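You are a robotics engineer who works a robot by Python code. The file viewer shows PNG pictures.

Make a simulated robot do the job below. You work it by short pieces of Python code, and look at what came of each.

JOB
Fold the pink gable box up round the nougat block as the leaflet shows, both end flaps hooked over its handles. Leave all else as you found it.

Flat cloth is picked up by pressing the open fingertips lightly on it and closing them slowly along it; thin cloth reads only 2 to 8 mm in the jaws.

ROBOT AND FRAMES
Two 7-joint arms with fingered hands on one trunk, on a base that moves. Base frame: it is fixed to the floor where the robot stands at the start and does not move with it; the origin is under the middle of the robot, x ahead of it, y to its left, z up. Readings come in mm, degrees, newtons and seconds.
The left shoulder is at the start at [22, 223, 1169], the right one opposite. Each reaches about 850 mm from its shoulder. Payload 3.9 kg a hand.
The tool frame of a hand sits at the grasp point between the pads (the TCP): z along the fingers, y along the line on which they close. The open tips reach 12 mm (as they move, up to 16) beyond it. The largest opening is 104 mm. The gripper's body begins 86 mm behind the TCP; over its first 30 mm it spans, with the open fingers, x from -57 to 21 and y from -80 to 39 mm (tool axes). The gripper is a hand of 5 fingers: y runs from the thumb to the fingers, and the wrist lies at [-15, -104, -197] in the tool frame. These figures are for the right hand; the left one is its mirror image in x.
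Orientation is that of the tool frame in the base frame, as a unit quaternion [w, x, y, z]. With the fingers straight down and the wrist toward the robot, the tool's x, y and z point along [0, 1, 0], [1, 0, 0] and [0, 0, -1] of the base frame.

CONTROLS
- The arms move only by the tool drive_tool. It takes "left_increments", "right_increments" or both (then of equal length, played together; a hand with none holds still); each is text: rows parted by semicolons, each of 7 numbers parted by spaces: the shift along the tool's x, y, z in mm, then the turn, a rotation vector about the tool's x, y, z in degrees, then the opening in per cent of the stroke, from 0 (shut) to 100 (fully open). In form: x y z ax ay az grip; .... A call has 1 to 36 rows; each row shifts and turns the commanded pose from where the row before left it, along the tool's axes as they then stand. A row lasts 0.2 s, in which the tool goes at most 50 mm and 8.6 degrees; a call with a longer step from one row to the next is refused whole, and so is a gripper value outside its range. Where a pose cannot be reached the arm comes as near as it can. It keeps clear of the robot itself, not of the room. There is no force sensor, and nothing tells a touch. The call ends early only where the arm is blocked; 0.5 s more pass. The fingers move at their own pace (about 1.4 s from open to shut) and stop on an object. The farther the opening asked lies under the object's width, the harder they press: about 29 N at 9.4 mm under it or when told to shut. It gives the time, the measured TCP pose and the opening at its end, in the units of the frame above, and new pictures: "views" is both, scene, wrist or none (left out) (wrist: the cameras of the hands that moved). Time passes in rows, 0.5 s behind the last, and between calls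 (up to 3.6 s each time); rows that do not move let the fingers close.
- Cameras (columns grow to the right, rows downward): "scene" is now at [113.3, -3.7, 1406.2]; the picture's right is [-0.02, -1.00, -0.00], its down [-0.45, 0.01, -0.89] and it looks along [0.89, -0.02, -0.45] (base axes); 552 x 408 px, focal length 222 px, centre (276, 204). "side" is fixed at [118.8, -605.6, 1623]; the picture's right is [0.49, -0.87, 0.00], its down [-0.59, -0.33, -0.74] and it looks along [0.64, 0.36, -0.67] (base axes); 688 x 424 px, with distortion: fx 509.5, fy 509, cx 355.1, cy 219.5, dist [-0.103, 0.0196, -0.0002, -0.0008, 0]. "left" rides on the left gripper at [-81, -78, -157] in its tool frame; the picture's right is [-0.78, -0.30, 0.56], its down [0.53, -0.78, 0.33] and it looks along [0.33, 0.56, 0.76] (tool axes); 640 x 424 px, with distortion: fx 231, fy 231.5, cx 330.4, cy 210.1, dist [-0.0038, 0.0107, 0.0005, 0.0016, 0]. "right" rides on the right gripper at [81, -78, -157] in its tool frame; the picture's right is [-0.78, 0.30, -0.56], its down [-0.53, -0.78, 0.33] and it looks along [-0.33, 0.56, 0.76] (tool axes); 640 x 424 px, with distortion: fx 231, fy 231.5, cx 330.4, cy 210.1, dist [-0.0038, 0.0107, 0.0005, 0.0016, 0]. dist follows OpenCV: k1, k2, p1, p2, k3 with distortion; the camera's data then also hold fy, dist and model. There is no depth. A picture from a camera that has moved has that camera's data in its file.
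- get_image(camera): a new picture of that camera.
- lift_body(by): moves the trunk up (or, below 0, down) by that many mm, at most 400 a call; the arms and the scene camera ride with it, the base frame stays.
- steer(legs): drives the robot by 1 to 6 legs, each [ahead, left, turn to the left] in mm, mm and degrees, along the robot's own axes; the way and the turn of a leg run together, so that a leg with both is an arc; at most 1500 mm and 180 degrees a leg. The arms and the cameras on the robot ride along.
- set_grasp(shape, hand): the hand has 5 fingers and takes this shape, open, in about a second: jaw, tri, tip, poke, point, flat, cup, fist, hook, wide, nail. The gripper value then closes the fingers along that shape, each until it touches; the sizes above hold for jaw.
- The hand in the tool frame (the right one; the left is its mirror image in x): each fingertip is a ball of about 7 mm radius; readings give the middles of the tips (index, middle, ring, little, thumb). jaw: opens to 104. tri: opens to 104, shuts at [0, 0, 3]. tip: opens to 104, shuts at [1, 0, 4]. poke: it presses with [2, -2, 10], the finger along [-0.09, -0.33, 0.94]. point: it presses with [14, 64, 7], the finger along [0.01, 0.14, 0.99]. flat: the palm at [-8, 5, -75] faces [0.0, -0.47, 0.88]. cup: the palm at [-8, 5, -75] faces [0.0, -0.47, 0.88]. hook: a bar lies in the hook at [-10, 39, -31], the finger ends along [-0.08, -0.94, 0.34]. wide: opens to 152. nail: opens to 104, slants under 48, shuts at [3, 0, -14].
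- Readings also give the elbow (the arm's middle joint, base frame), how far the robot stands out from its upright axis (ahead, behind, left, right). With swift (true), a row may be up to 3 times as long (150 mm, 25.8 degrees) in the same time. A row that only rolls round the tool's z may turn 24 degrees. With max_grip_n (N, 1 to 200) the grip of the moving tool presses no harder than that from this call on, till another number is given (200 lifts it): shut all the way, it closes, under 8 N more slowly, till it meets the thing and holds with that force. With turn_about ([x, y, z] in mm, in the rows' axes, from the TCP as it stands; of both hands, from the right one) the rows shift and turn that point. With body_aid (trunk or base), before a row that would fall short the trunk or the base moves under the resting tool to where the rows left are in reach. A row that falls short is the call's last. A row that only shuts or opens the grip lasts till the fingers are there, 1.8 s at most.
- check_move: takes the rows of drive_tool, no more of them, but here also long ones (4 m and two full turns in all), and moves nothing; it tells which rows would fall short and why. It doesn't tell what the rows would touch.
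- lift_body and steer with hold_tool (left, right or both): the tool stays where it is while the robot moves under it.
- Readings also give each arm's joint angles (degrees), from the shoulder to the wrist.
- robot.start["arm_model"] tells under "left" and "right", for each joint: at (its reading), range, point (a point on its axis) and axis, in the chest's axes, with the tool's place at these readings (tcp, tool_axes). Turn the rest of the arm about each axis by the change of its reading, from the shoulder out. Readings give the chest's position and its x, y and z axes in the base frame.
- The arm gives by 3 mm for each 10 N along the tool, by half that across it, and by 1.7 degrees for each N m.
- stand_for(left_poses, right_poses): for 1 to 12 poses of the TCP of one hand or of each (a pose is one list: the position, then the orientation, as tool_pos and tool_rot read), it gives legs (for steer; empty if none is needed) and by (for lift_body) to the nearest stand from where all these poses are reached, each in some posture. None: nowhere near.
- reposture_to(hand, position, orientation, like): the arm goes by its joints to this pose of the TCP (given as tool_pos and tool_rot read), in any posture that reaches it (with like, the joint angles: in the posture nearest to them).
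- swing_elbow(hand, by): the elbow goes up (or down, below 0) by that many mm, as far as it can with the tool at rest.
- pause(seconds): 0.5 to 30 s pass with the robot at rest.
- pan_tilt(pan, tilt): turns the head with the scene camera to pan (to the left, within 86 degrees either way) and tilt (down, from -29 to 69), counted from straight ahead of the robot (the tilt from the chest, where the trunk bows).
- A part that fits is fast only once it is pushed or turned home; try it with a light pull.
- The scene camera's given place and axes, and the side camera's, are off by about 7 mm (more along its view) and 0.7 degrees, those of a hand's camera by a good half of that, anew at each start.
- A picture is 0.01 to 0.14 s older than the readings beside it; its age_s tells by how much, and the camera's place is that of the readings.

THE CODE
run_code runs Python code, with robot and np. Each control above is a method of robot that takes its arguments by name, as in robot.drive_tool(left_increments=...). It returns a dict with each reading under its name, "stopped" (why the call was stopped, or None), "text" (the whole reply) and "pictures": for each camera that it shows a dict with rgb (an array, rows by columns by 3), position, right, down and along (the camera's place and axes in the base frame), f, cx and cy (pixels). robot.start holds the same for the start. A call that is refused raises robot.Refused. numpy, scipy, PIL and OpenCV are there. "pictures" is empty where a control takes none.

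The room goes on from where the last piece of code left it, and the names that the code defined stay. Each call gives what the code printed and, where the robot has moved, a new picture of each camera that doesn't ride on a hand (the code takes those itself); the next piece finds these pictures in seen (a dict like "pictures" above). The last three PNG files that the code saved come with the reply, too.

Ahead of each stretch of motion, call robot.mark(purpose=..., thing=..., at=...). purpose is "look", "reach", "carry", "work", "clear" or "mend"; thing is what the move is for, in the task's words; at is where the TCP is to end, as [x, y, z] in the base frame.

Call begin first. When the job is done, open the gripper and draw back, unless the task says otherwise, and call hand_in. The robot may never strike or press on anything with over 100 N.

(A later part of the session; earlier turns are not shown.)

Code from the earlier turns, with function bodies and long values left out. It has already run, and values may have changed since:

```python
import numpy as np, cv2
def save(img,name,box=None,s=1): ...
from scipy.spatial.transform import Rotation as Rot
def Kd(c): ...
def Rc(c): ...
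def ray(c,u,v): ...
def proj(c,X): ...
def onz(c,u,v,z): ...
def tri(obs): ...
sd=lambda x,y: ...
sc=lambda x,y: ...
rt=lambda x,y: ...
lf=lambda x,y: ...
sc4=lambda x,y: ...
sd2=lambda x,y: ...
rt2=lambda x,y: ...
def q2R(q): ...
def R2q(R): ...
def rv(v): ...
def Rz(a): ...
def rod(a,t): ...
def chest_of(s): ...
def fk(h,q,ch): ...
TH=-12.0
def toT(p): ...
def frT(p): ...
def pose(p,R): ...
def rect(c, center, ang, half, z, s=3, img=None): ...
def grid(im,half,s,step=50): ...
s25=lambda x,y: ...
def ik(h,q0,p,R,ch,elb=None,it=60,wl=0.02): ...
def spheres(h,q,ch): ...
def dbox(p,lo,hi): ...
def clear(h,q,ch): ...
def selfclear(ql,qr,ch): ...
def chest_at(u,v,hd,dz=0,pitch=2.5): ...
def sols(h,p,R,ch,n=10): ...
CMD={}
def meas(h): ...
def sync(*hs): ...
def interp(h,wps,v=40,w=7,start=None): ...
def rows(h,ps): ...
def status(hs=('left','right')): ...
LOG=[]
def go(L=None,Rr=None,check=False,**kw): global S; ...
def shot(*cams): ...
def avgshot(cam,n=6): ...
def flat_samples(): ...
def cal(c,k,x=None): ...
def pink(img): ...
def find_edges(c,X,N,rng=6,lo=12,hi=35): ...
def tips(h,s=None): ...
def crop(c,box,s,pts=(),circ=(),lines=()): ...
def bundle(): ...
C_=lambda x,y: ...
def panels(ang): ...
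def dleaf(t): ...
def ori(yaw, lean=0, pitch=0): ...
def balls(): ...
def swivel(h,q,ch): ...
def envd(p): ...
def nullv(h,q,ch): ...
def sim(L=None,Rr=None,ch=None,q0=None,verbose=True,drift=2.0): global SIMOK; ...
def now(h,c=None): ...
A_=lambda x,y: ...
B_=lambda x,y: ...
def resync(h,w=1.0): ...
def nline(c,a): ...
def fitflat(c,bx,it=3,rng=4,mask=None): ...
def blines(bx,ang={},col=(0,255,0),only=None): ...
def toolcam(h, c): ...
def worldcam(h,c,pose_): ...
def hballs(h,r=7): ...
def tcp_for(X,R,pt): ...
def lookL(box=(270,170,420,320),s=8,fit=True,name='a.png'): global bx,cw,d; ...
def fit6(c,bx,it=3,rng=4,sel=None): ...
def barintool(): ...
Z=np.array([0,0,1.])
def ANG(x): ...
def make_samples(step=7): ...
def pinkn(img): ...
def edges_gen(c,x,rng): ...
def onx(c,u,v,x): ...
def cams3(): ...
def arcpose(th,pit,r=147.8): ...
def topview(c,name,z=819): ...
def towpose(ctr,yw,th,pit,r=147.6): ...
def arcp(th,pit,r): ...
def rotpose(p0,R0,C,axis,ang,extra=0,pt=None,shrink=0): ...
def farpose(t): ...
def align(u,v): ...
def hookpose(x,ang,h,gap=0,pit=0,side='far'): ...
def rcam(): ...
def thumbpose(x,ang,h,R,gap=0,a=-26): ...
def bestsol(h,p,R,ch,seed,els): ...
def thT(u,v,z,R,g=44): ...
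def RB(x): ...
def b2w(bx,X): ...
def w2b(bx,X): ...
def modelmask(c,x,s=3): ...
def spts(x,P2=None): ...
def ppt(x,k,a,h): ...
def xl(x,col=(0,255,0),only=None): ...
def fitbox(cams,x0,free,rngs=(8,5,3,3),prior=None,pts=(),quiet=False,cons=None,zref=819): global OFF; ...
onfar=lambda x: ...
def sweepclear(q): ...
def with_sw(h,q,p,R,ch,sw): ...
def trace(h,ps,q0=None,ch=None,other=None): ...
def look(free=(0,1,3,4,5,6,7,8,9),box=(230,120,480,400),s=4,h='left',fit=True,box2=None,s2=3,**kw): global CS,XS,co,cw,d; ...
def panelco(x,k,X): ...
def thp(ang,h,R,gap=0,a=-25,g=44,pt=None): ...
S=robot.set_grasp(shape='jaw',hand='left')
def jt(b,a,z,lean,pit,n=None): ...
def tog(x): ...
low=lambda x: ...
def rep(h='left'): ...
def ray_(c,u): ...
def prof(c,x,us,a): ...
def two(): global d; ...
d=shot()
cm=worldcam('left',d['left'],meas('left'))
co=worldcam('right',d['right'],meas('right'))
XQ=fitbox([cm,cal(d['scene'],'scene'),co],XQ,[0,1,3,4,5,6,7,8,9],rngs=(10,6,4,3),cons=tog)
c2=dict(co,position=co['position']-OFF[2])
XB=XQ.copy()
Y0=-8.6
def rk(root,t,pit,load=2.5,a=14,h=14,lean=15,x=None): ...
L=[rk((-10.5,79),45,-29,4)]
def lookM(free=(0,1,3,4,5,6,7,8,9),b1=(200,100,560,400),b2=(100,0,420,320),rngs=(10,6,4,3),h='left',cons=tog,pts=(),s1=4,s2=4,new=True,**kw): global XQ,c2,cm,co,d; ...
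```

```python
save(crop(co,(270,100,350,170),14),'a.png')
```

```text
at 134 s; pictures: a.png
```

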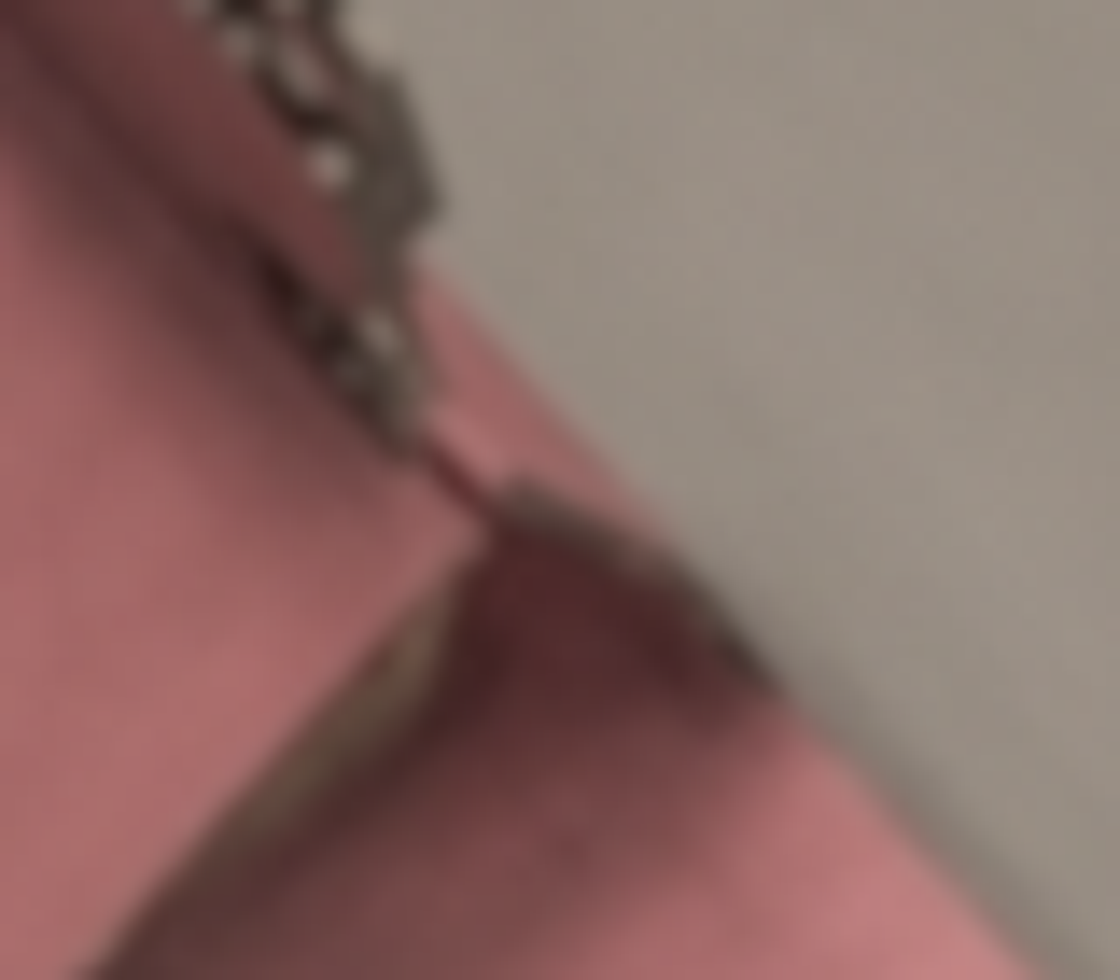

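```python
P_=prof(co,XQ,np.array([(510,500),(680,580),(790,700)])/14+[270,100],-74.3);print(P_)
for i,j in [(2,1),(1,0)]:
    v=P_[j]-P_[i];print(np.linalg.norm(v).round(1),np.degrees(np.arctan2(abs(v[0]),v[1])).round(1))
p,R=CMD['left'];bd=Rz(XQ[3])@[1,0,0.];ad=Rz(XQ[3])@[0,1.,0]
L=interp('left',[(p+bd*5-Z*9,rv(-ad*4)@R,0,4)])
sim(L,drift=0);go(L);print(S['left_fingertips']);two()
```

```text
[[-9.2 88.9]
 [11.6 58.2]
 [38.2 10.4]]
54.8 29.0
37.0 34.1
 sim left min clear (64, 'cam', 'leaf') row 3 ikerr 0 q [-15.    9.1 -13.3 118.6 -29.3 -28.   48.9] sw 8 elbT [-192.7 -222.4  931.9]
 sim self (101, 'cam', 'cam', 0)
t 135.5 stopped None chest [385.9, -272.3, 1248.7] base [413.9, -282.9, -11.9]
left T [ 301.7 -331.   909.1] err [-3.9  0.2  9.6] rerr [ 0.  -0.5  0.1] open 6.5 q [-14.7, 12.0, -15.0, 120.8, -30.8, -30.6, 52.5] elbT [-190.4 -208.3  932.5] (67, 'cam', 'leaf')
[[-6.0, 10.4, 3.8], [10.2, 9.1, 2.9], [27.6, 7.2, 0.2], [42.8, 8.9, -12.1], [-2.2, -2.1, -0.2]]
at 136 s; pictures: scene, side, a.png
```

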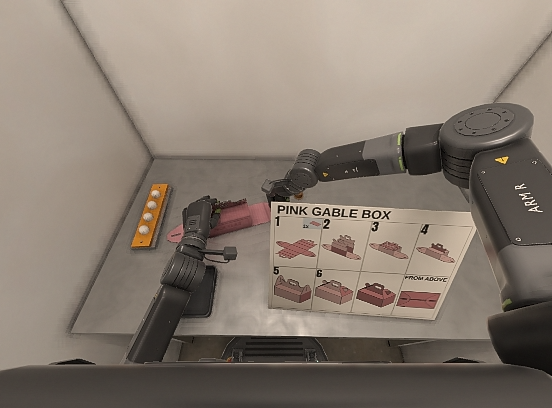

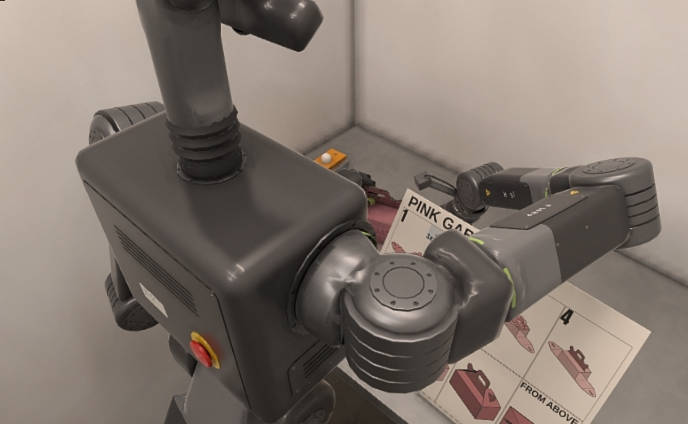

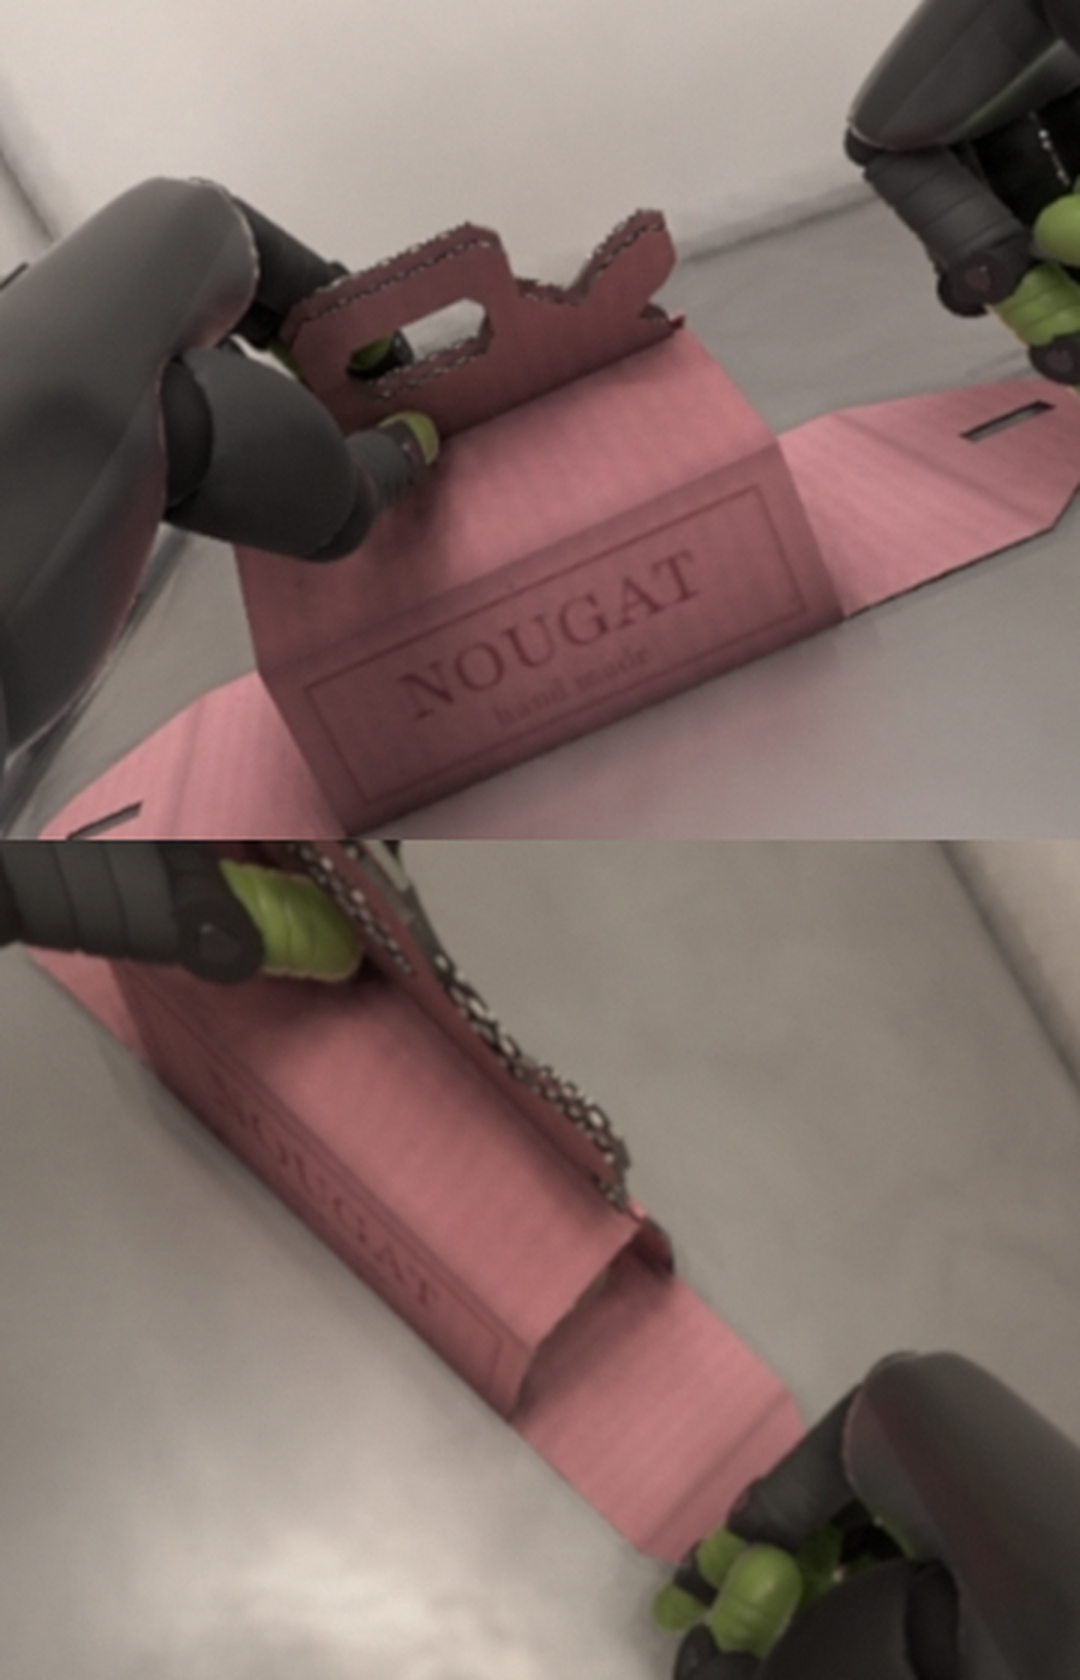

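```python
p,R=CMD['left']
L=interp('left',[(p+bd*4-Z*8,rv(-ad*2)@R,0,4)])
sim(L,drift=0);go(L);print(S['left_fingertips']);two()
```

```text
sim left min clear (50, 'wrist', 'tray') row 3 ikerr 0 q [-14.6   9.  -13.4 115.6 -34.9 -24.3  54.1] sw 8 elbT [-192.9 -222.6  930.3]
 sim self (106, 'cam', 'cam', 0)
t 137.0 stopped None chest [387.7, -274.7, 1249.2] base [414.1, -282.9, -11.9]
left T [ 306.7 -329.2  900.2] err [-2.6  0.7  8.7] rerr [ 0.2 -0.6 -0.4] open 6.6 q [-14.5, 12.9, -15.7, 117.6, -38.2, -26.9, 59.7] elbT [-186.1 -204.2  933.9] (56, 'wrist', 'tray')
[[-4.3, 10.9, 4.6], [10.2, 9.1, 2.9], [29.1, 8.2, 0.8], [43.0, 8.1, -11.6], [-0.6, -2.1, -0.2]]
at 137 s; pictures: scene, side, a.png
```

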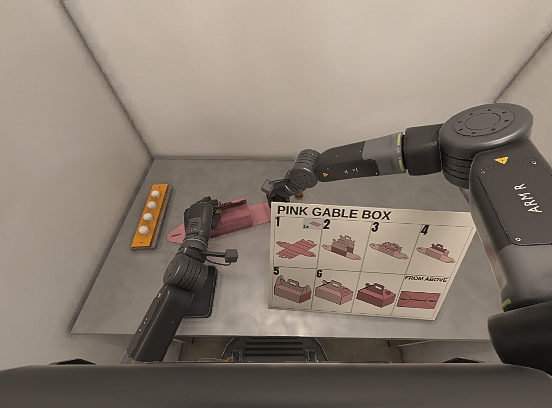

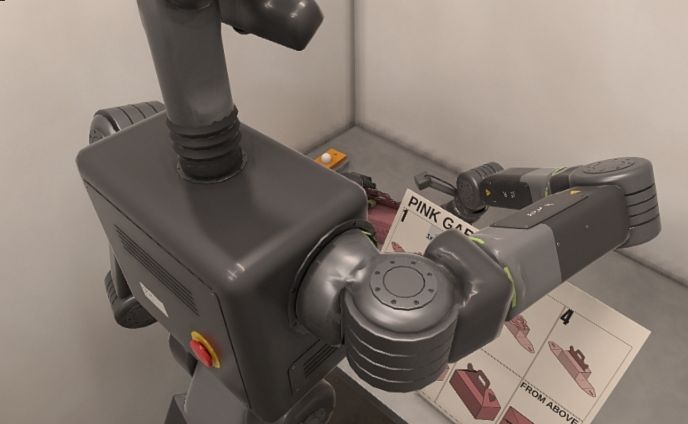

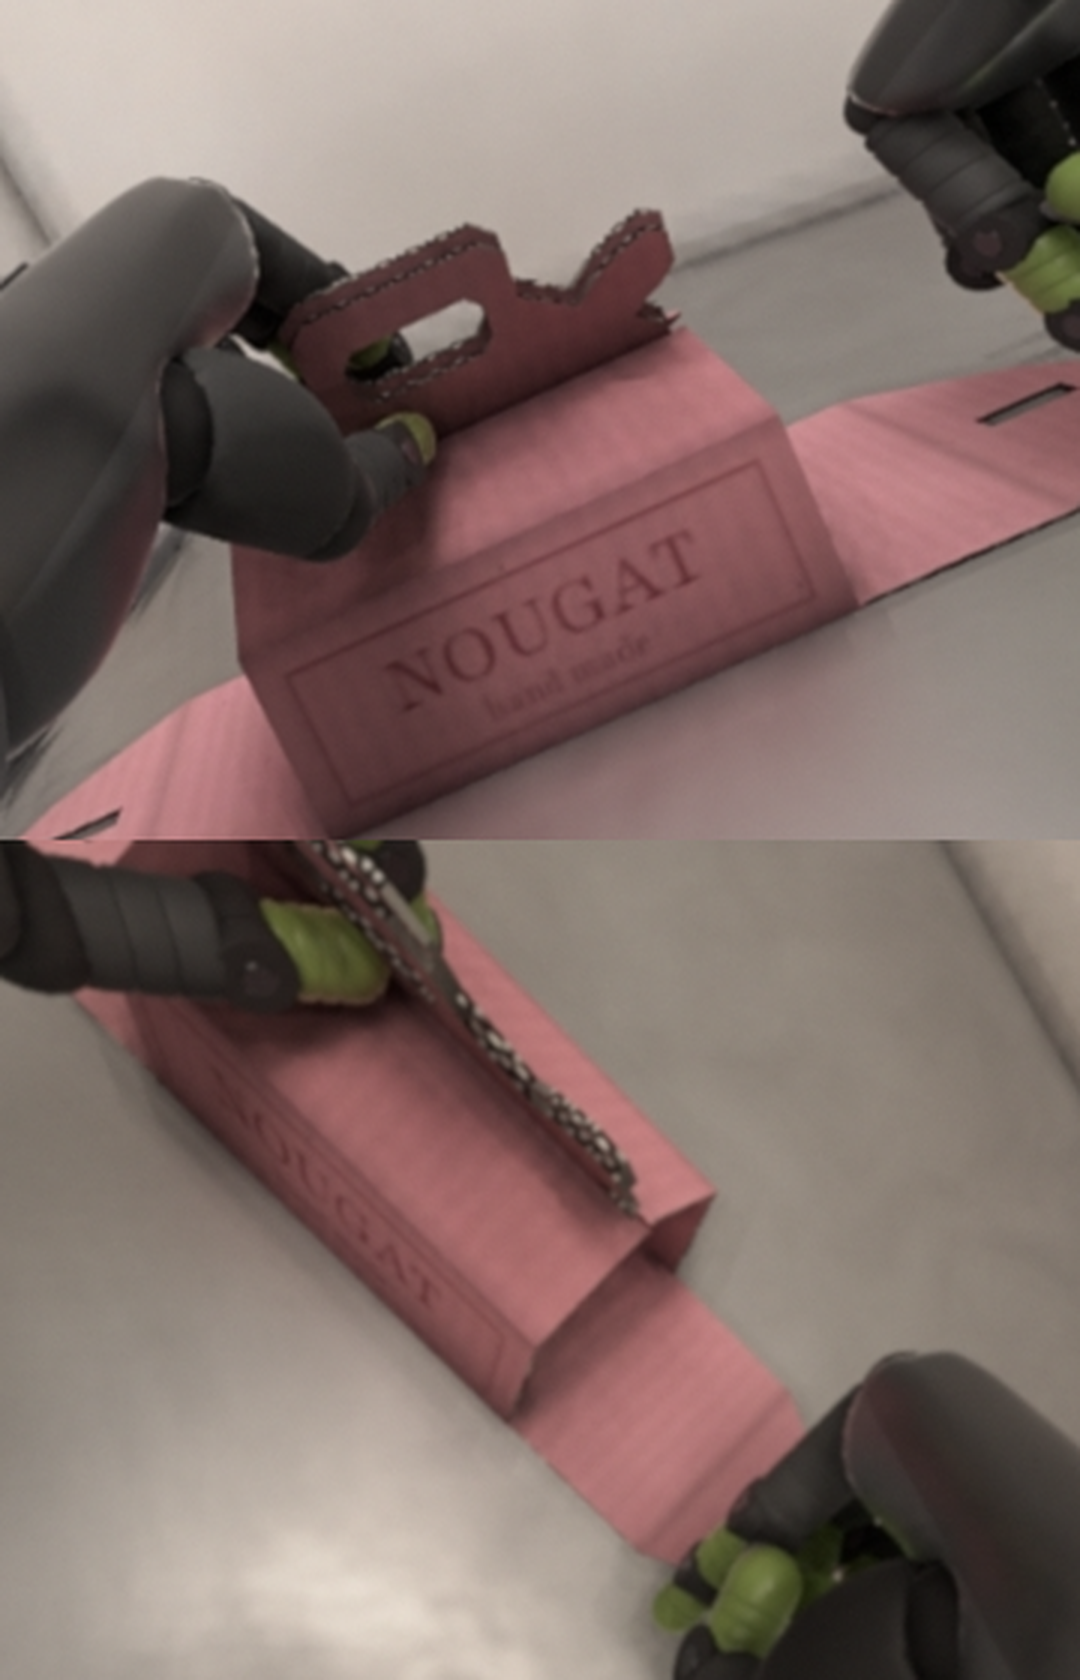

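```python
XQ[4:10]=(97,150,65,100,148,115);XQ[3]=5
lookM(free=(0,1,3,4,5,6,7,8,9,14),rngs=(16,12,8,5,3))
def angs(R,yaw):
    M=Rz(-yaw)@R;z=M[:,2];y=M[:,1];x=M[:,0]
    return 'x',x.round(2),'y',y.round(2),'z',z.round(2)
print(angs(meas('left')[1],XQ[3]))
```

```text
left noise 1.1348637524680112
right noise 1.1477363083798813
box [ 893.4 -224.   819.     5.6] T [ 318.1 -340.3  819. ] near [ 95.6 156.5  63.4] far [ 91.7 157.8 116. ] left [0. 0.] right [0. 0.] tilt [0.3 0. ] n [83, 71, 86] med 0.16 off [-0.8 -1.   0.2  0.4  0.8 -0.6]
balls [array([ 7.8, 14. ,  7.8]), array([22. , 10.3,  7.7]), array([40.5,  5.7,  9. ]), array([57.9, 12.3,  7.9]), array([13.6, 13.5, -5.3])]
roots/ears [array([ 1. , 70.3]), array([ 2.3, 69.6]), array([-15.1, 102.5]), array([-13.5, 102. ])] tcp [-7.9 14.  81.2]
('x', array([ 0.3,  0.9, -0.2]), 'y', array([ 0.7, -0.1,  0.7]), 'z', array([ 0.6, -0.4, -0.7]))
at 137 s; pictures: a.png, b.png
```

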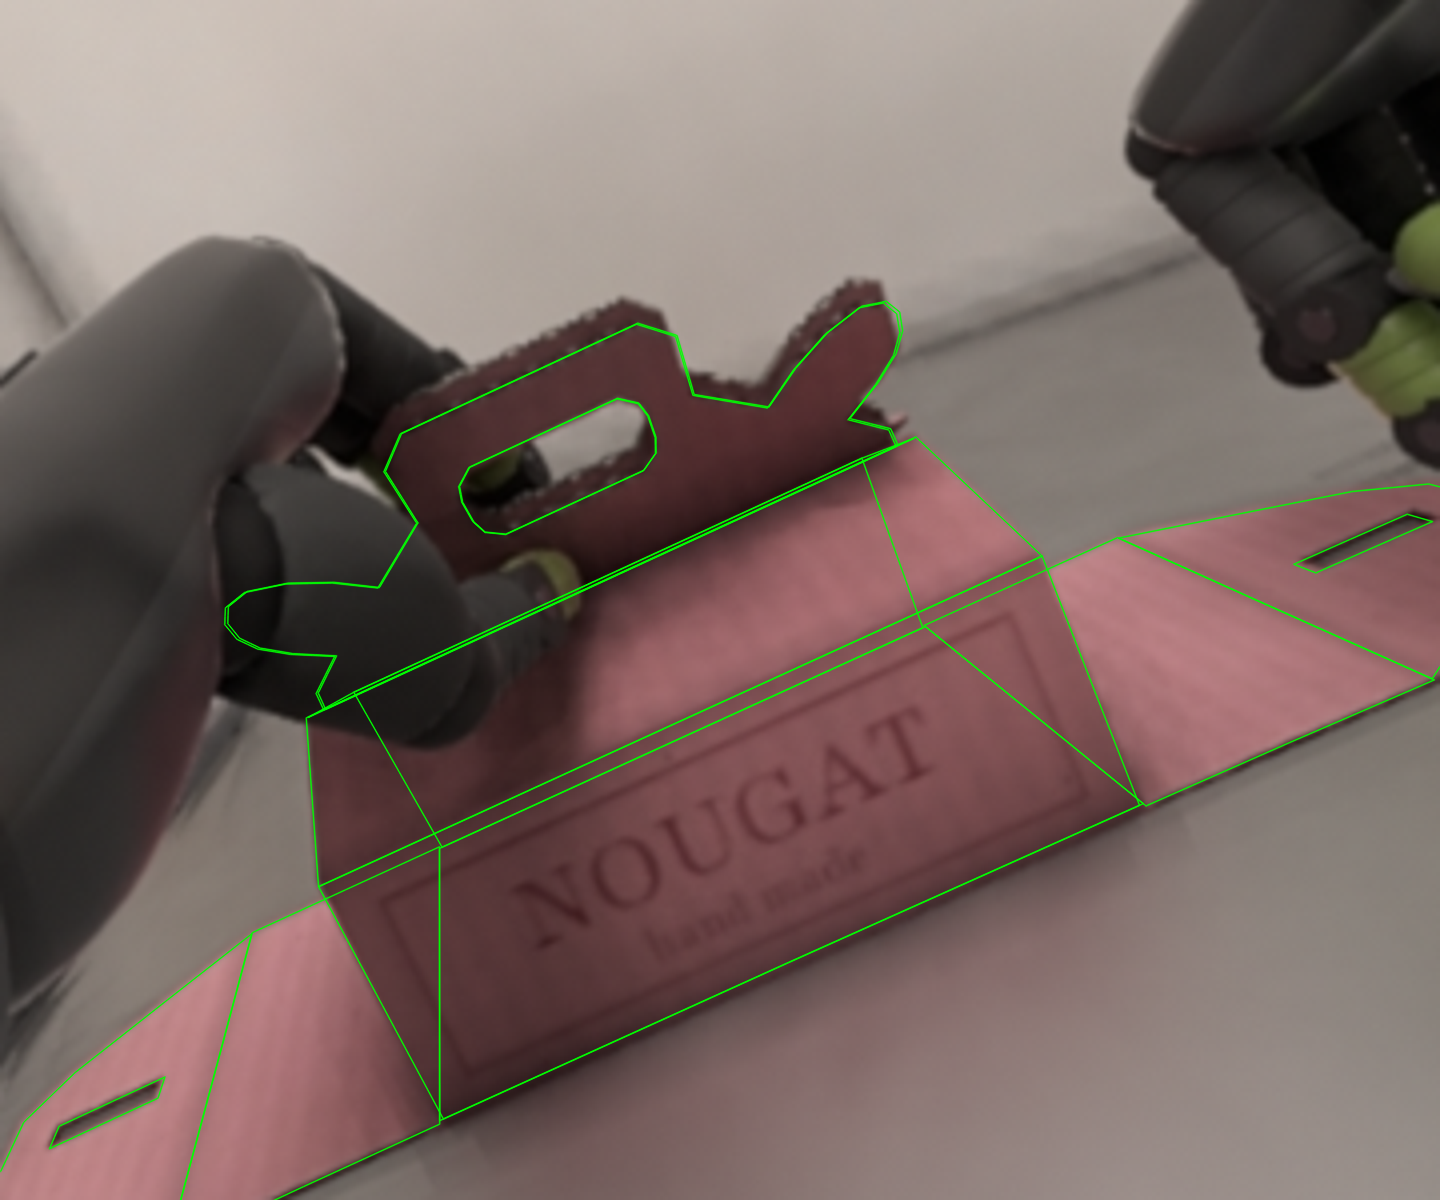

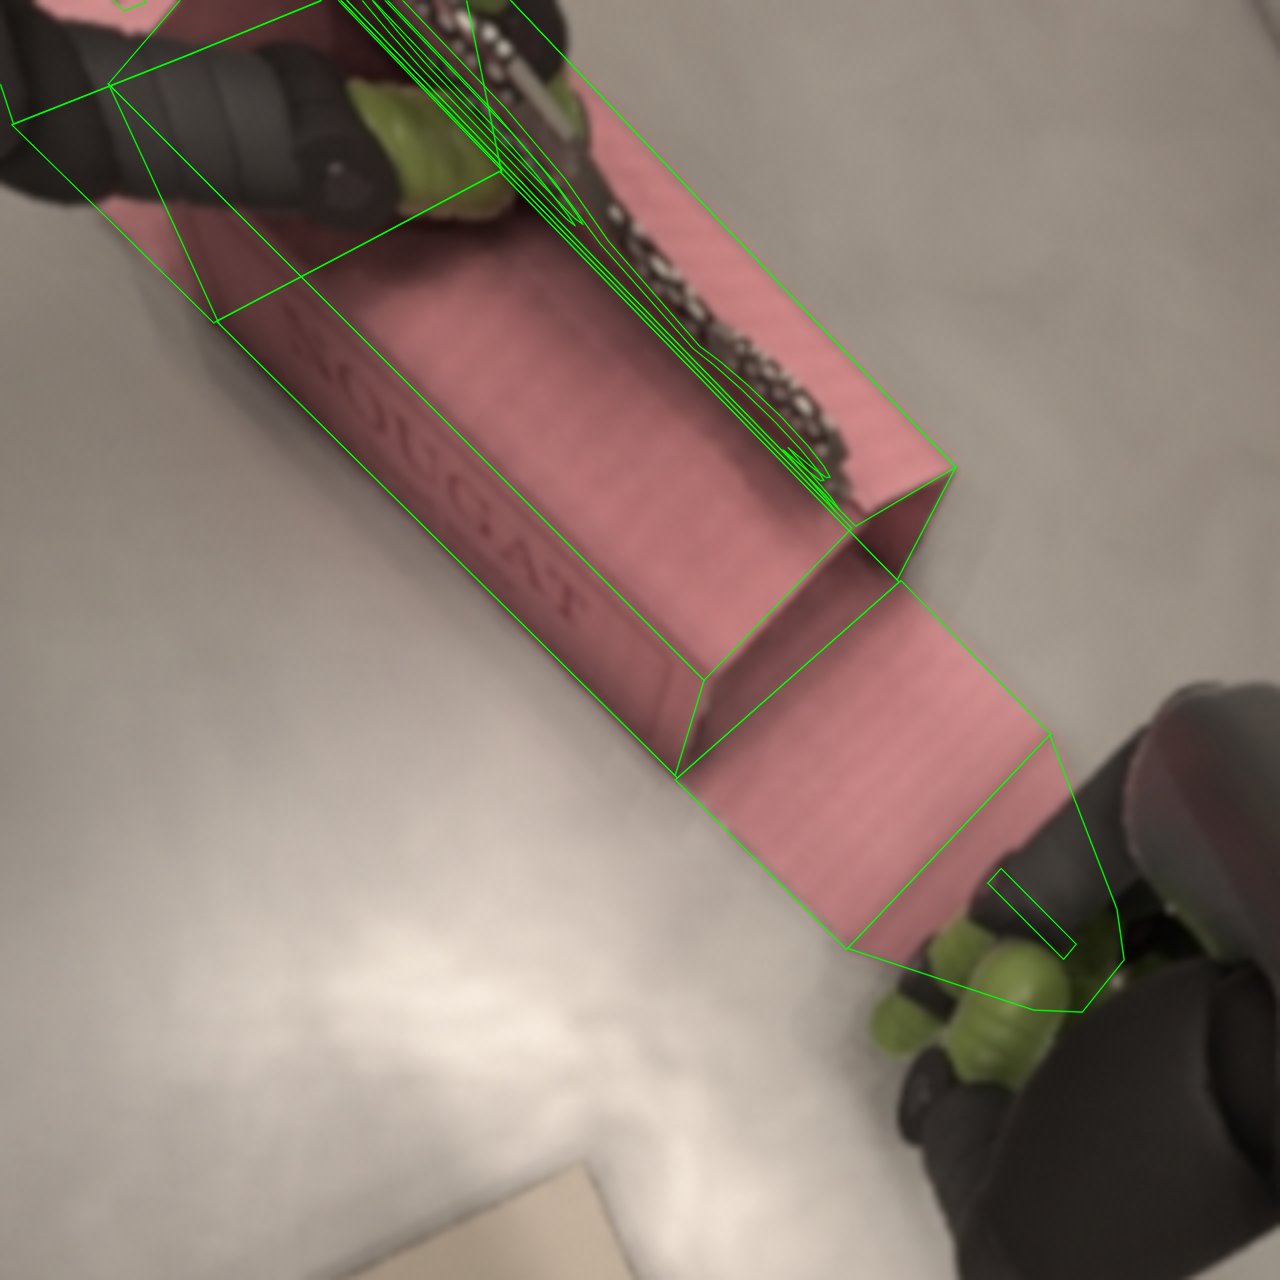

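```python
bd=Rz(XQ[3])@[1,0,0.];ad=Rz(XQ[3])@[0,1.,0];XB=XQ.copy();XB[14]=0
p,R=CMD['left'];pm,Rm=meas('left');pin0=w2b(XB,pm+Rm@[0,4,1]);print(pin0,w2b(XB,p))
def rk2(root,t,rot,load,dbx=0):
    Rn=rv(ad*rot)@R;pin=b2w(XB,[root[0]+13*np.sin(np.radians(t))+dbx,w2b(XB,p+R@[0,4,1])[1],root[1]+13*np.cos(np.radians(t))-load])
    return (pin-Rn@[0,4,1],Rn,0)
L=[rk2((1.3,67.5),-20,7,8.5,2),rk2((1,63),-13,14,8,1.7),rk2((.7,58),-6,21,8,1.4),rk2((.3,53),0,27,7.5,1),rk2((0,49),0,28,7.5,1),rk2((0,45),0,28,7.5,1),rk2((0,42),0,28,7.5,1)]
print([np.round(w2b(XB,q_[0]),1) for q_ in L],angs(L[-1][1],XB[3]))
sim(L,drift=0)
go(L);print(S['left_fingertips'])
XQ[4:10]=(92,200,90,92,195,90)
lookM(free=(0,1,3,4,5,6,7,8,9),rngs=(16,12,8,5,3))
```

```text
[-4.  13.5 83.2] [-5.  13.  72.5]
[array([-5. , 13. , 69.7]), array([-4.2, 13. , 66.7]), array([-3.3, 13. , 62.4]), array([-2.8, 13. , 58.4]), array([-3.1, 13. , 54.5]), array([-3.1, 13. , 50.5]), array([-3.1, 13. , 47.5])] ('x', array([ 0.1,  0.9, -0.3]), 'y', array([ 1. , -0. ,  0.2]), 'z', array([ 0.2, -0.3, -0.9]))
 sim left min clear (68, 'cam', 'leaf') row 0 ikerr 0 q [  0.3  23.8 -21.5 117.3  -1.2 -58.2  53.6] sw 29 elbT [-107.3 -145.3  946.7]
 sim self (69, 'cam', 'cam', 3)
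t 139.0 stopped None chest [387.8, -275.0, 1249.2] base [414.0, -282.9, -11.9]
left T [ 310.9 -326.3  877.8] err [ 0.3  2.5 11.3] rerr [ 1.  -1.5 -0.4] open 3.9 q [0.2, 23.2, -20.7, 119.3, -2.0, -59.5, 51.7] elbT [-108.5 -149.5  947.2] (84, 'hand', 'table')
[[-5.3, 8.2, 3.7], [11.3, 7.2, 1.7], [25.7, 13.5, -3.9], [42.9, 6.0, -12.2], [-1.0, -5.5, 1.4]]
left noise 2.1377177814257693
right noise 1.1692373707284474
box [ 892.  -223.1  819.     5.7] T [ 316.5 -339.7  819. ] near [ 93.9 198.2  84.9] far [ 90.5 198.6  95.1] left [0. 0.] right [0. 0.] tilt [0.3 0. ] n [80, 78, 79] med 0.2 off [ 1.8 -2.4 -1.8  1.4 -0.   1.3]
balls [array([ 7.8, 16.8,  7.2]), array([24.1, 13. ,  7.7]), array([39.2, 14.6, 14.7]), array([58.6, 15.4,  7.9]), array([13.3, 15. , -6.1])]
roots/ears [array([ 0.8, 41.9]), array([ 2.6, 41.8]), array([-2.4, 77.8]), array([-0.6, 77.6])] tcp [-1.6 14.5 58.8]
at 139 s; pictures: scene, side, a.png, b.png
```

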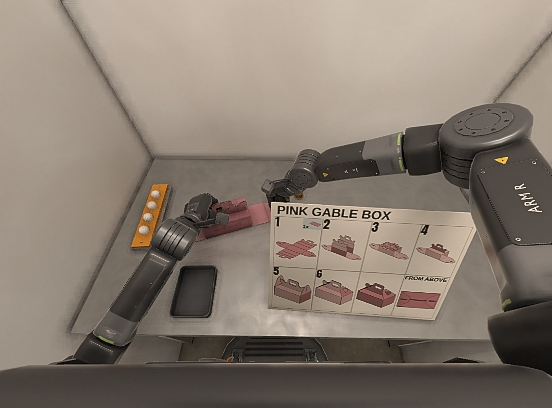

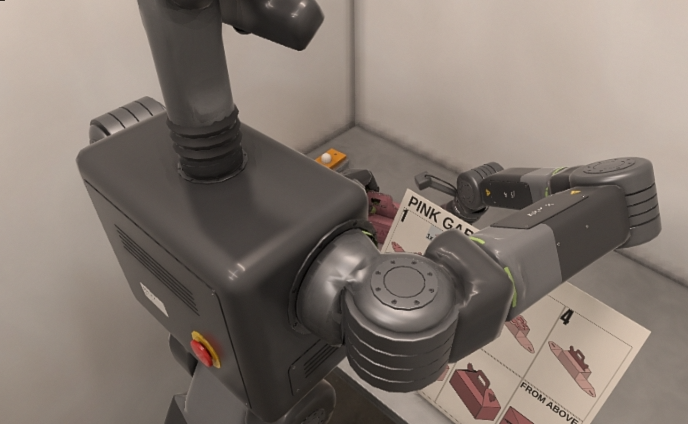

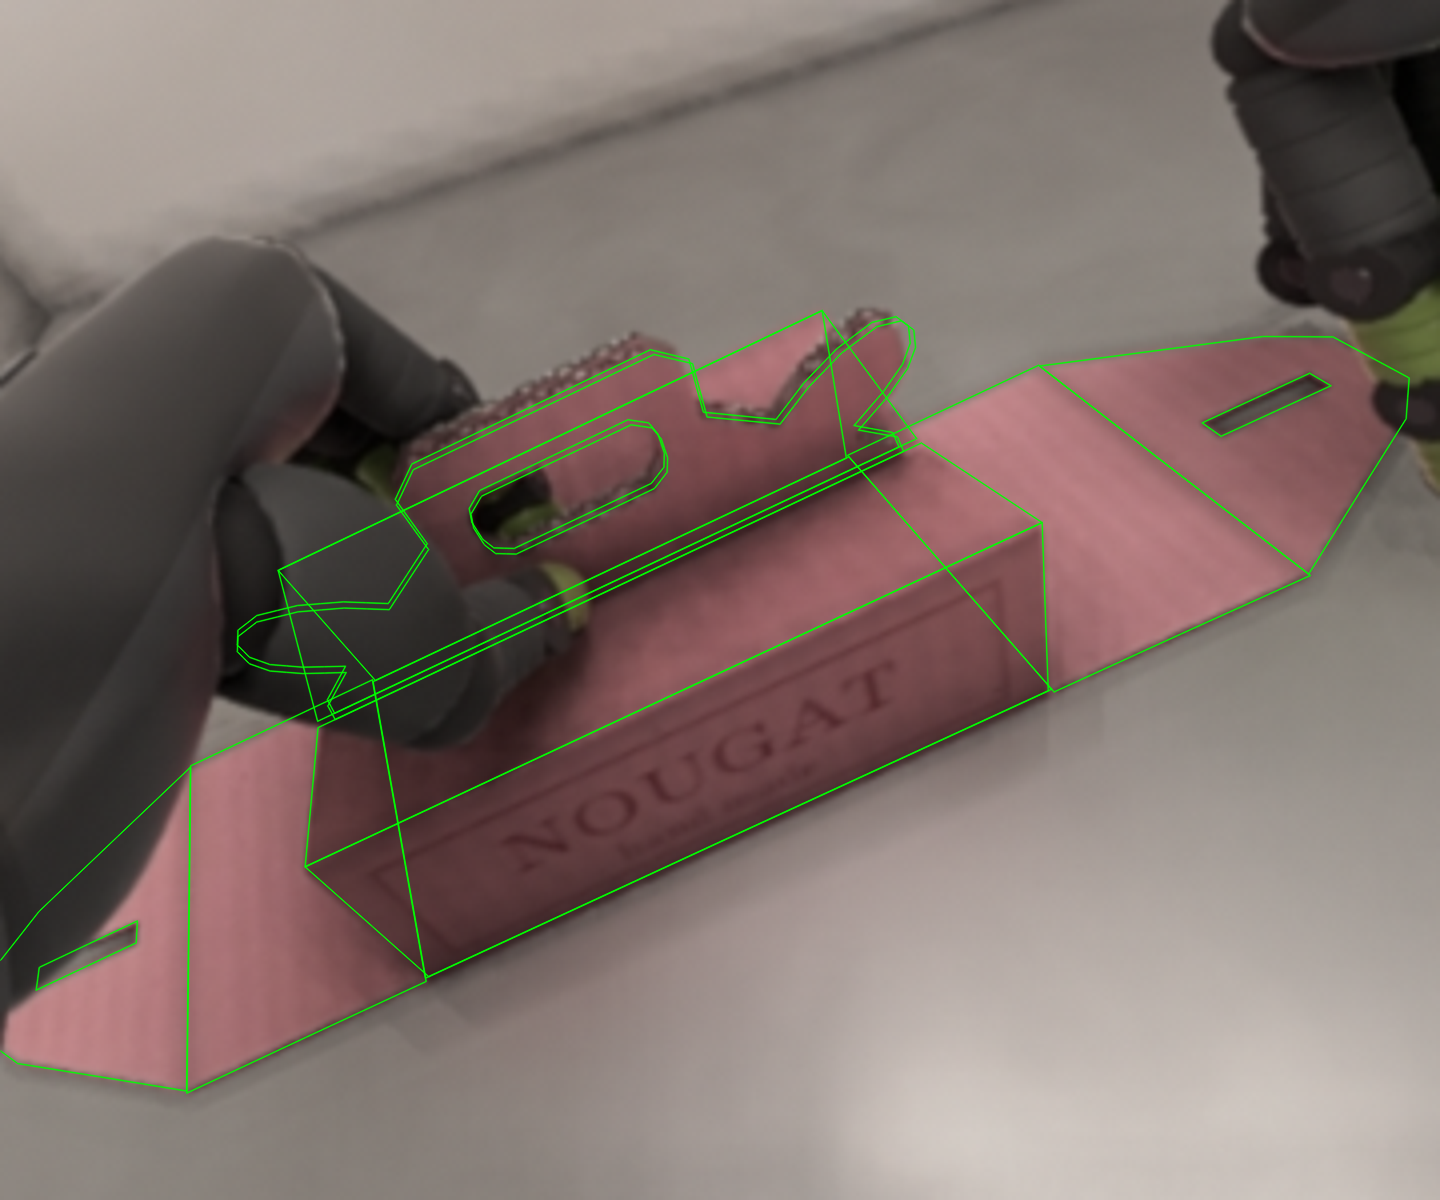

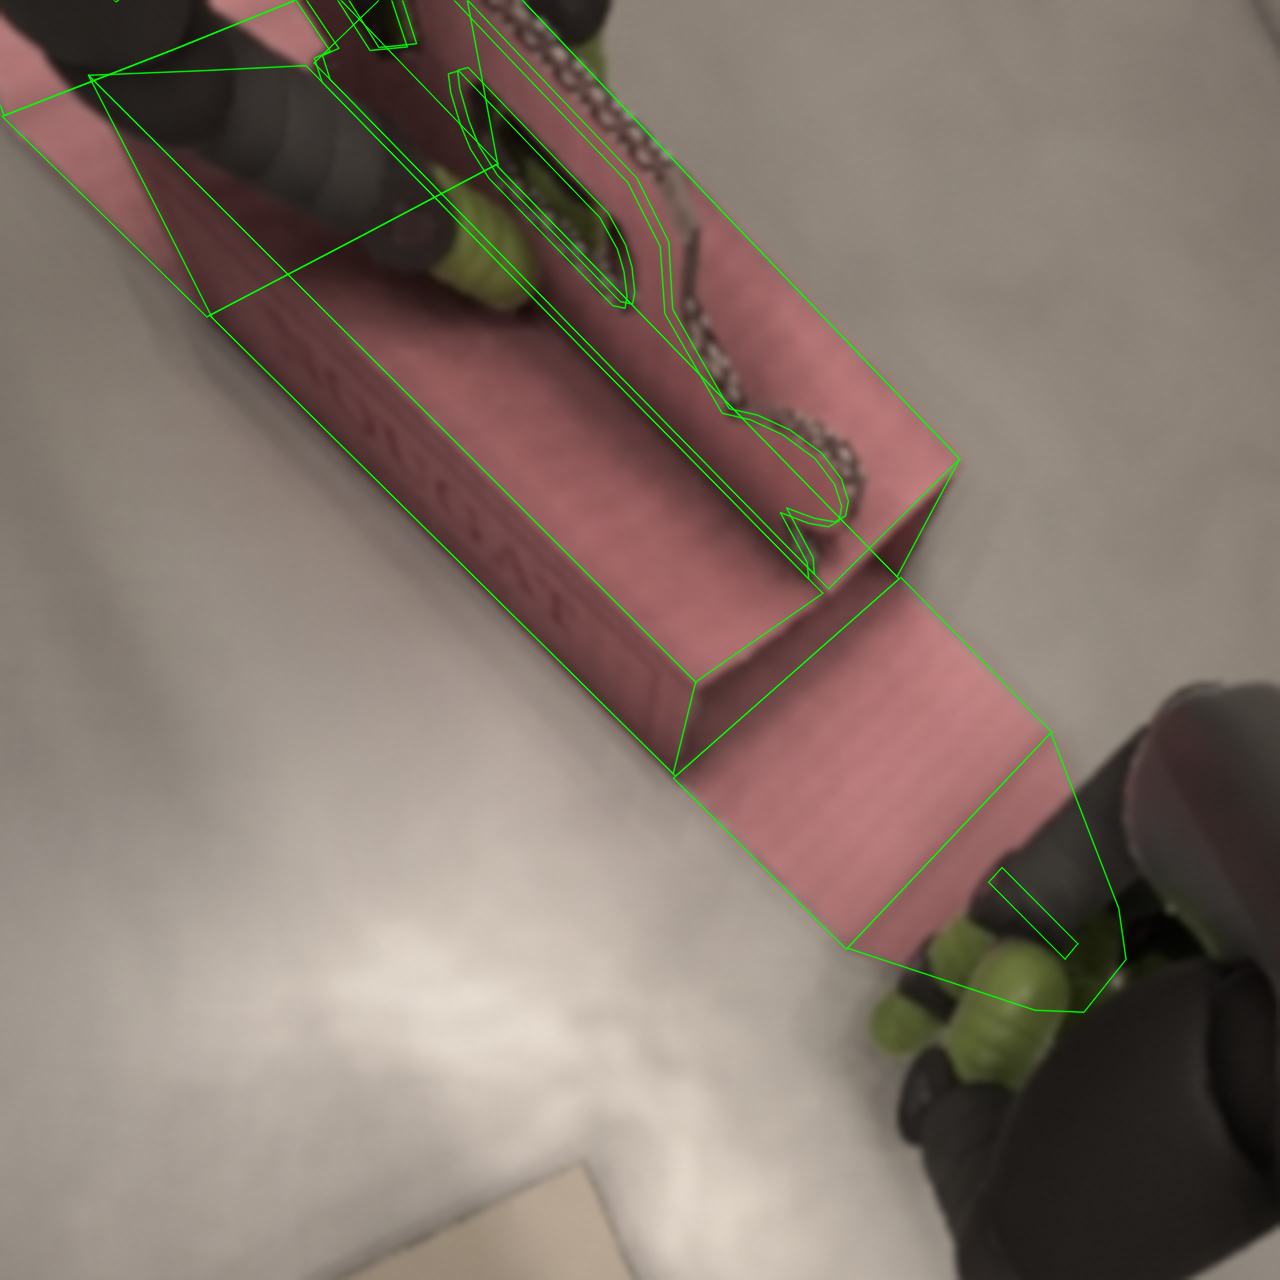

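```python
e=LOG[40];tc=toolcam('left',e['left']) if 'toolcam' in globals() else None
o,w=ray(tc,347.5,303.8)
for xx in (-12,-9,-5): print('IP joint',o+w*(xx-o[0])/w[0])
print(XQ)
XT=XQ.copy();XT[:3]=frT([380,-348,819]);XT[3]=TH+17;XT[4:10]=(90,180,90,90,180,90);XT[10:]=0
THR=np.array([1.6,-32.2,-13.6])
def flp(x,side,ang,r,b,gap=0):
    xx=np.array(x);s=1 if side=='left' else -1
    xx[(10,11) if s>0 else (12,13),]=ang
    o,e,dd,_,_=panels(ANG(xx))[side+'flap'];t=np.radians(ang[1]);n=np.array([0,s*np.sin(t),-np.cos(t)])
    return b2w(xx,o+r*dd+b*e+n*(8+gap))
def rp(X,lean,pit,g=44,yaw=0):
    R=ori(XT[3]+yaw,-lean,pit);return (X-R@THR,R,g)
ql=ik('left',np.array(S['left_joint angles']),b2w(XT,[-2,14,68]),Rz(XT[3]-XQ[3])@CMD['left'][1],chest_of(S))[0]
path=[rp(b2w(XT,[-12,-205,100]),20,0),rp(b2w(XT,[-12,-205,35]),20,0),rp(b2w(XT,[-11,-170,30]),20,0)]
for ang,lean,pit in [((25,33),20,0),((45,57),22,0),((65,79),25,-4),((80,95),27,-8),((90,110),29,-10),((90,138),30,-10)]:
    path.append(rp(flp(XT,'right',ang,35,-11),lean,pit))
print([np.round(w2b(XT,p+R@THR)) for p,R,g in path])
trace('right',path,other=ql)
```

```text
IP joint [-12.  -55.1 -33.6]
IP joint [ -9.  -53.8 -28. ]
IP joint [ -5.  -52.  -20.4]
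[ 892.  -223.1  819.     5.7   93.9  198.2   84.9   90.5  198.6   95.1    0.     0.     0.     0.     0.3    0. ]
[array([ -12., -205.,  100.]), array([ -12., -205.,   35.]), array([ -11., -170.,   30.]), array([ -11., -162.,   37.]), array([ -11., -143.,   67.]), array([ -11., -115.,   86.]), array([-11., -90.,  94.]), array([-11., -71.,  95.]), array([-11., -54.,  88.])]
[ 458.3 -535.1  905.7] [  87.   22. -117.   70.  -91.   21. -137.] e 0.0 sw 113 elb [ 182. -825. 1224.] (62, 'fore', 'leaf') (142, 'cam', 'cam')
[ 458.3 -535.1  840.7] [  79.   19. -117.   61.  -89.   17. -143.] e 0.0 sw 112 elb [ 181. -806. 1178.] (20, 'fore', 'leaf') (139, 'cam', 'cam')
[ 449.1 -501.4  835.7] [  80.   14. -121.   61.  -97.   15. -130.] e 0.0 sw 116 elb [ 188. -782. 1183.] (22, 'fore', 'leaf') (108, 'cam', 'cam')
[ 446.8 -493.9  842.9] [  81.   14. -121.   63. -100.   16. -125.] e 0.0 sw 116 elb [ 190. -780. 1189.] (27, 'fore', 'leaf') (99, 'cam', 'cam')
[ 440.9 -474.6  872.4] [  84.   14. -120.   67. -102.   17. -121.] e 0.0 sw 115 elb [ 192. -781. 1206.] (43, 'fore', 'leaf') (86, 'cam', 'cam')
[ 431.2 -446.6  890.2] [  85.   12. -119.   65.  -85.   20. -134.] e 0.0 sw 114 elb [ 196. -766. 1213.] (54, 'fore', 'leaf') (79, 'cam', 'cam')
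[ 422.6 -422.3  895.9] [  83.    9. -114.   61.  -77.   26. -143.] e 0.0 sw 109 elb [ 196. -752. 1203.] (50, 'fore', 'leaf') (76, 'cam', 'cam')
[ 415.9 -402.7  896.2] [  81.    7. -111.   58.  -74.   29. -147.] e 0.0 sw 106 elb [ 196. -739. 1193.] (44, 'fore', 'leaf') (72, 'cam', 'cam')
[ 411.1 -386.9  890. ] [  80.    5. -111.   57.  -74.   28. -146.] e 0.0 sw 105 elb [ 195. -729. 1186.] (37, 'fore', 'leaf') (62, 'cam', 'cam')
at 139 s; pictures: none, as the robot has not moved
```

```python
def rpath(zs):
    path=[rp(b2w(XT,[-12,-200,100]),20,0),rp(b2w(XT,[-12,-200,zs+3]),20,0),rp(b2w(XT,[-11,-170,zs]),20,0)]
    for ang,lean,pit in [((45,57),22,0),((65,79),25,-4),((80,95),27,-8),((90,110),29,-10),((90,138),30,-10)]:
        path.append(rp(flp(XT,'right',ang,35,-11),lean,pit))
    return path
ch=chest_of(S)
for u in (345,360,375):
  for hd in (17,25):
    XT[:3]=frT([u,-350,819]);XT[3]=TH+hd
    q=np.array(S['right_joint angles']);o=[]
    for p,R,g in interp('right',rpath(36),v=45):
        q,e=ik('right',q,p,R,ch,None,25);o.append(clear('right',q,ch)[0] if e<2 else -99)
    print(u,hd,o,np.round(q),round(swivel('right',q,ch)))
```

```text
345 17 [44, 50, 54, 56, 38, 22, 14, 24, 43, 49, 45, 39] [  83.    9. -115.   69.  -86.   24. -129.] 109
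345 25 [47, 53, 56, 54, 33, 14, 17, 38, 44, 43, 38, 32] [  79.    7. -108.   61.  -72.   30. -155.] 102
360 17 [46, 52, 58, 60, 43, 26, 21, 33, 49, 52, 47, 41] [  82.    8. -114.   64.  -80.   25. -137.] 108
360 25 [48, 54, 55, 51, 31, 6, 11, 33, 39, 39, 34, 28] [  77.    6. -105.   55.  -71.   33. -160.] 99
375 17 [47, 55, 59, 62, 44, 24, 26, 41, 53, 51, 45, 38] [  81.    6. -112.   59.  -75.   27. -144.] 106
375 25 [50, 55, 54, 47, -99, -99, -16, 3, 10, 10, 7, 1] [  71.    4.  -91.   49.  -80.   41. -164.] 85
at 139 s; pictures: none, as the robot has not moved
```

```python
XT[:3]=frT([368,-350,819]);XT[3]=TH+16
p,R=CMD['left'];RL=Rz(XT[3]-XQ[3])@R
pl=b2w(XT,[-2,13,150])
L=interp('left',[(b2w(XQ,[-2,13,66]),R,0,2),(b2w(XQ,[-2,13,104]),R,0,3),(pl,RL,0,4)])
pr,Rr_=CMD['right'];e0=rp(b2w(XT,[-12,-212,112]),20,0,100)
Rr=interp('right',[(pr+Z*75,Rr_,100,2),e0+(7,)])
sim(L,Rr,drift=0)
robot.mark(purpose='carry',thing='pink gable box, lifted by its handles to free the right end flap',at=pl.tolist())
go(L,Rr);print(S['left_fingertips'])
robot.mark(purpose='reach',thing='right end flap',at=rp(b2w(XT,[-11,-170,42]),20,0)[0].tolist())
S=robot.set_grasp(shape='nail',hand='right');print(S['right_fingertips'])
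XQ=XT.copy();XQ[2]=878;XQ[4:10]=(95,152,90,95,152,90)
lookM(free=(0,1,2,3,4,5,6,7,8,9,14,15),rngs=(16,12,8,5,3),b1=(160,100,600,420),s1=3,b2=(100,0,420,320))
```

```text
sim left min clear (79, 'hand', 'table') row 0 ikerr 0 q [ 17.6  21.8 -20.3 118.9   9.  -75.1  47.7] sw 28 elbT [ -17.  -156.2  962.1]
 sim right min clear (37, 'cam', 'leaf') row 0 ikerr 0 q [  90.3   25.2 -119.6   76.2  -98.1   21.  -127.4] sw 115 elbT [ 177.2 -840.5 1240.6]
 sim self (80, 'cam', 'cam', 0)
t 142.1 stopped None chest [390.1, -274.4, 1248.6] base [414.0, -282.9, -11.9]
left T [ 362.8 -336.1  968.7] err [ 0.7  1.8 -0.3] rerr [ 0.2 -0.1  0. ] open 3.1 q [17.4, 22.1, -20.2, 119.7, 8.9, -75.4, 47.9] elbT [ -18.3 -153.6  961.6] (90, 'upper', 'table')
right T [ 446.2 -545.3  916.9] err [ 1.2 -0.4 -0.8] rerr [0.2 0.1 0.2] open 0.0 q [90.3, 25.6, -119.3, 76.6, -97.8, 21.0, -128.0] elbT [ 177.  -843.9 1237. ] (68, 'fore', 'leaf')
[[-3.8, 8.0, 4.8], [11.7, 7.9, 1.9], [27.1, 8.5, -1.6], [41.7, 5.5, -11.8], [-1.0, -3.4, 0.3]]
[[0.5, 54.2, 4.0], [-8.3, -4.5, -48.0], [-25.3, -7.0, -55.7], [-37.2, -7.6, -62.0], [0.9, -55.7, 3.1]]
left noise 6.330884023875676
right noise 1.304996882690945
box [ 952.6 -240.6  879.4    7.8] T [ 379.5 -344.2  879.4] near [ 91.6 153.2 101.8] far [ 99.5 151.8  76.9] left [0. 0.] right [0. 0.] tilt [-7.6  0.5] n [105, 106, 38] med 0.18 off [-1.3 -1.6  1.4  2.8 -0.7 -0. ]
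balls [array([ 8.1, 17.2,  6.9]), array([23.5, 14.7,  9.3]), array([38.7, 13.5, 11.6]), array([56.5, 16.4,  9.9]), array([13.5, 16.8, -4.4])]
roots/ears [array([-3.7, 72.5]), array([-3.3, 72.7]), array([  3.7, 107.8]), array([  4.9, 107.8])] tcp [-1.1 14.2 90.1]
at 144 s; pictures: scene, side, a.png, b.png
```

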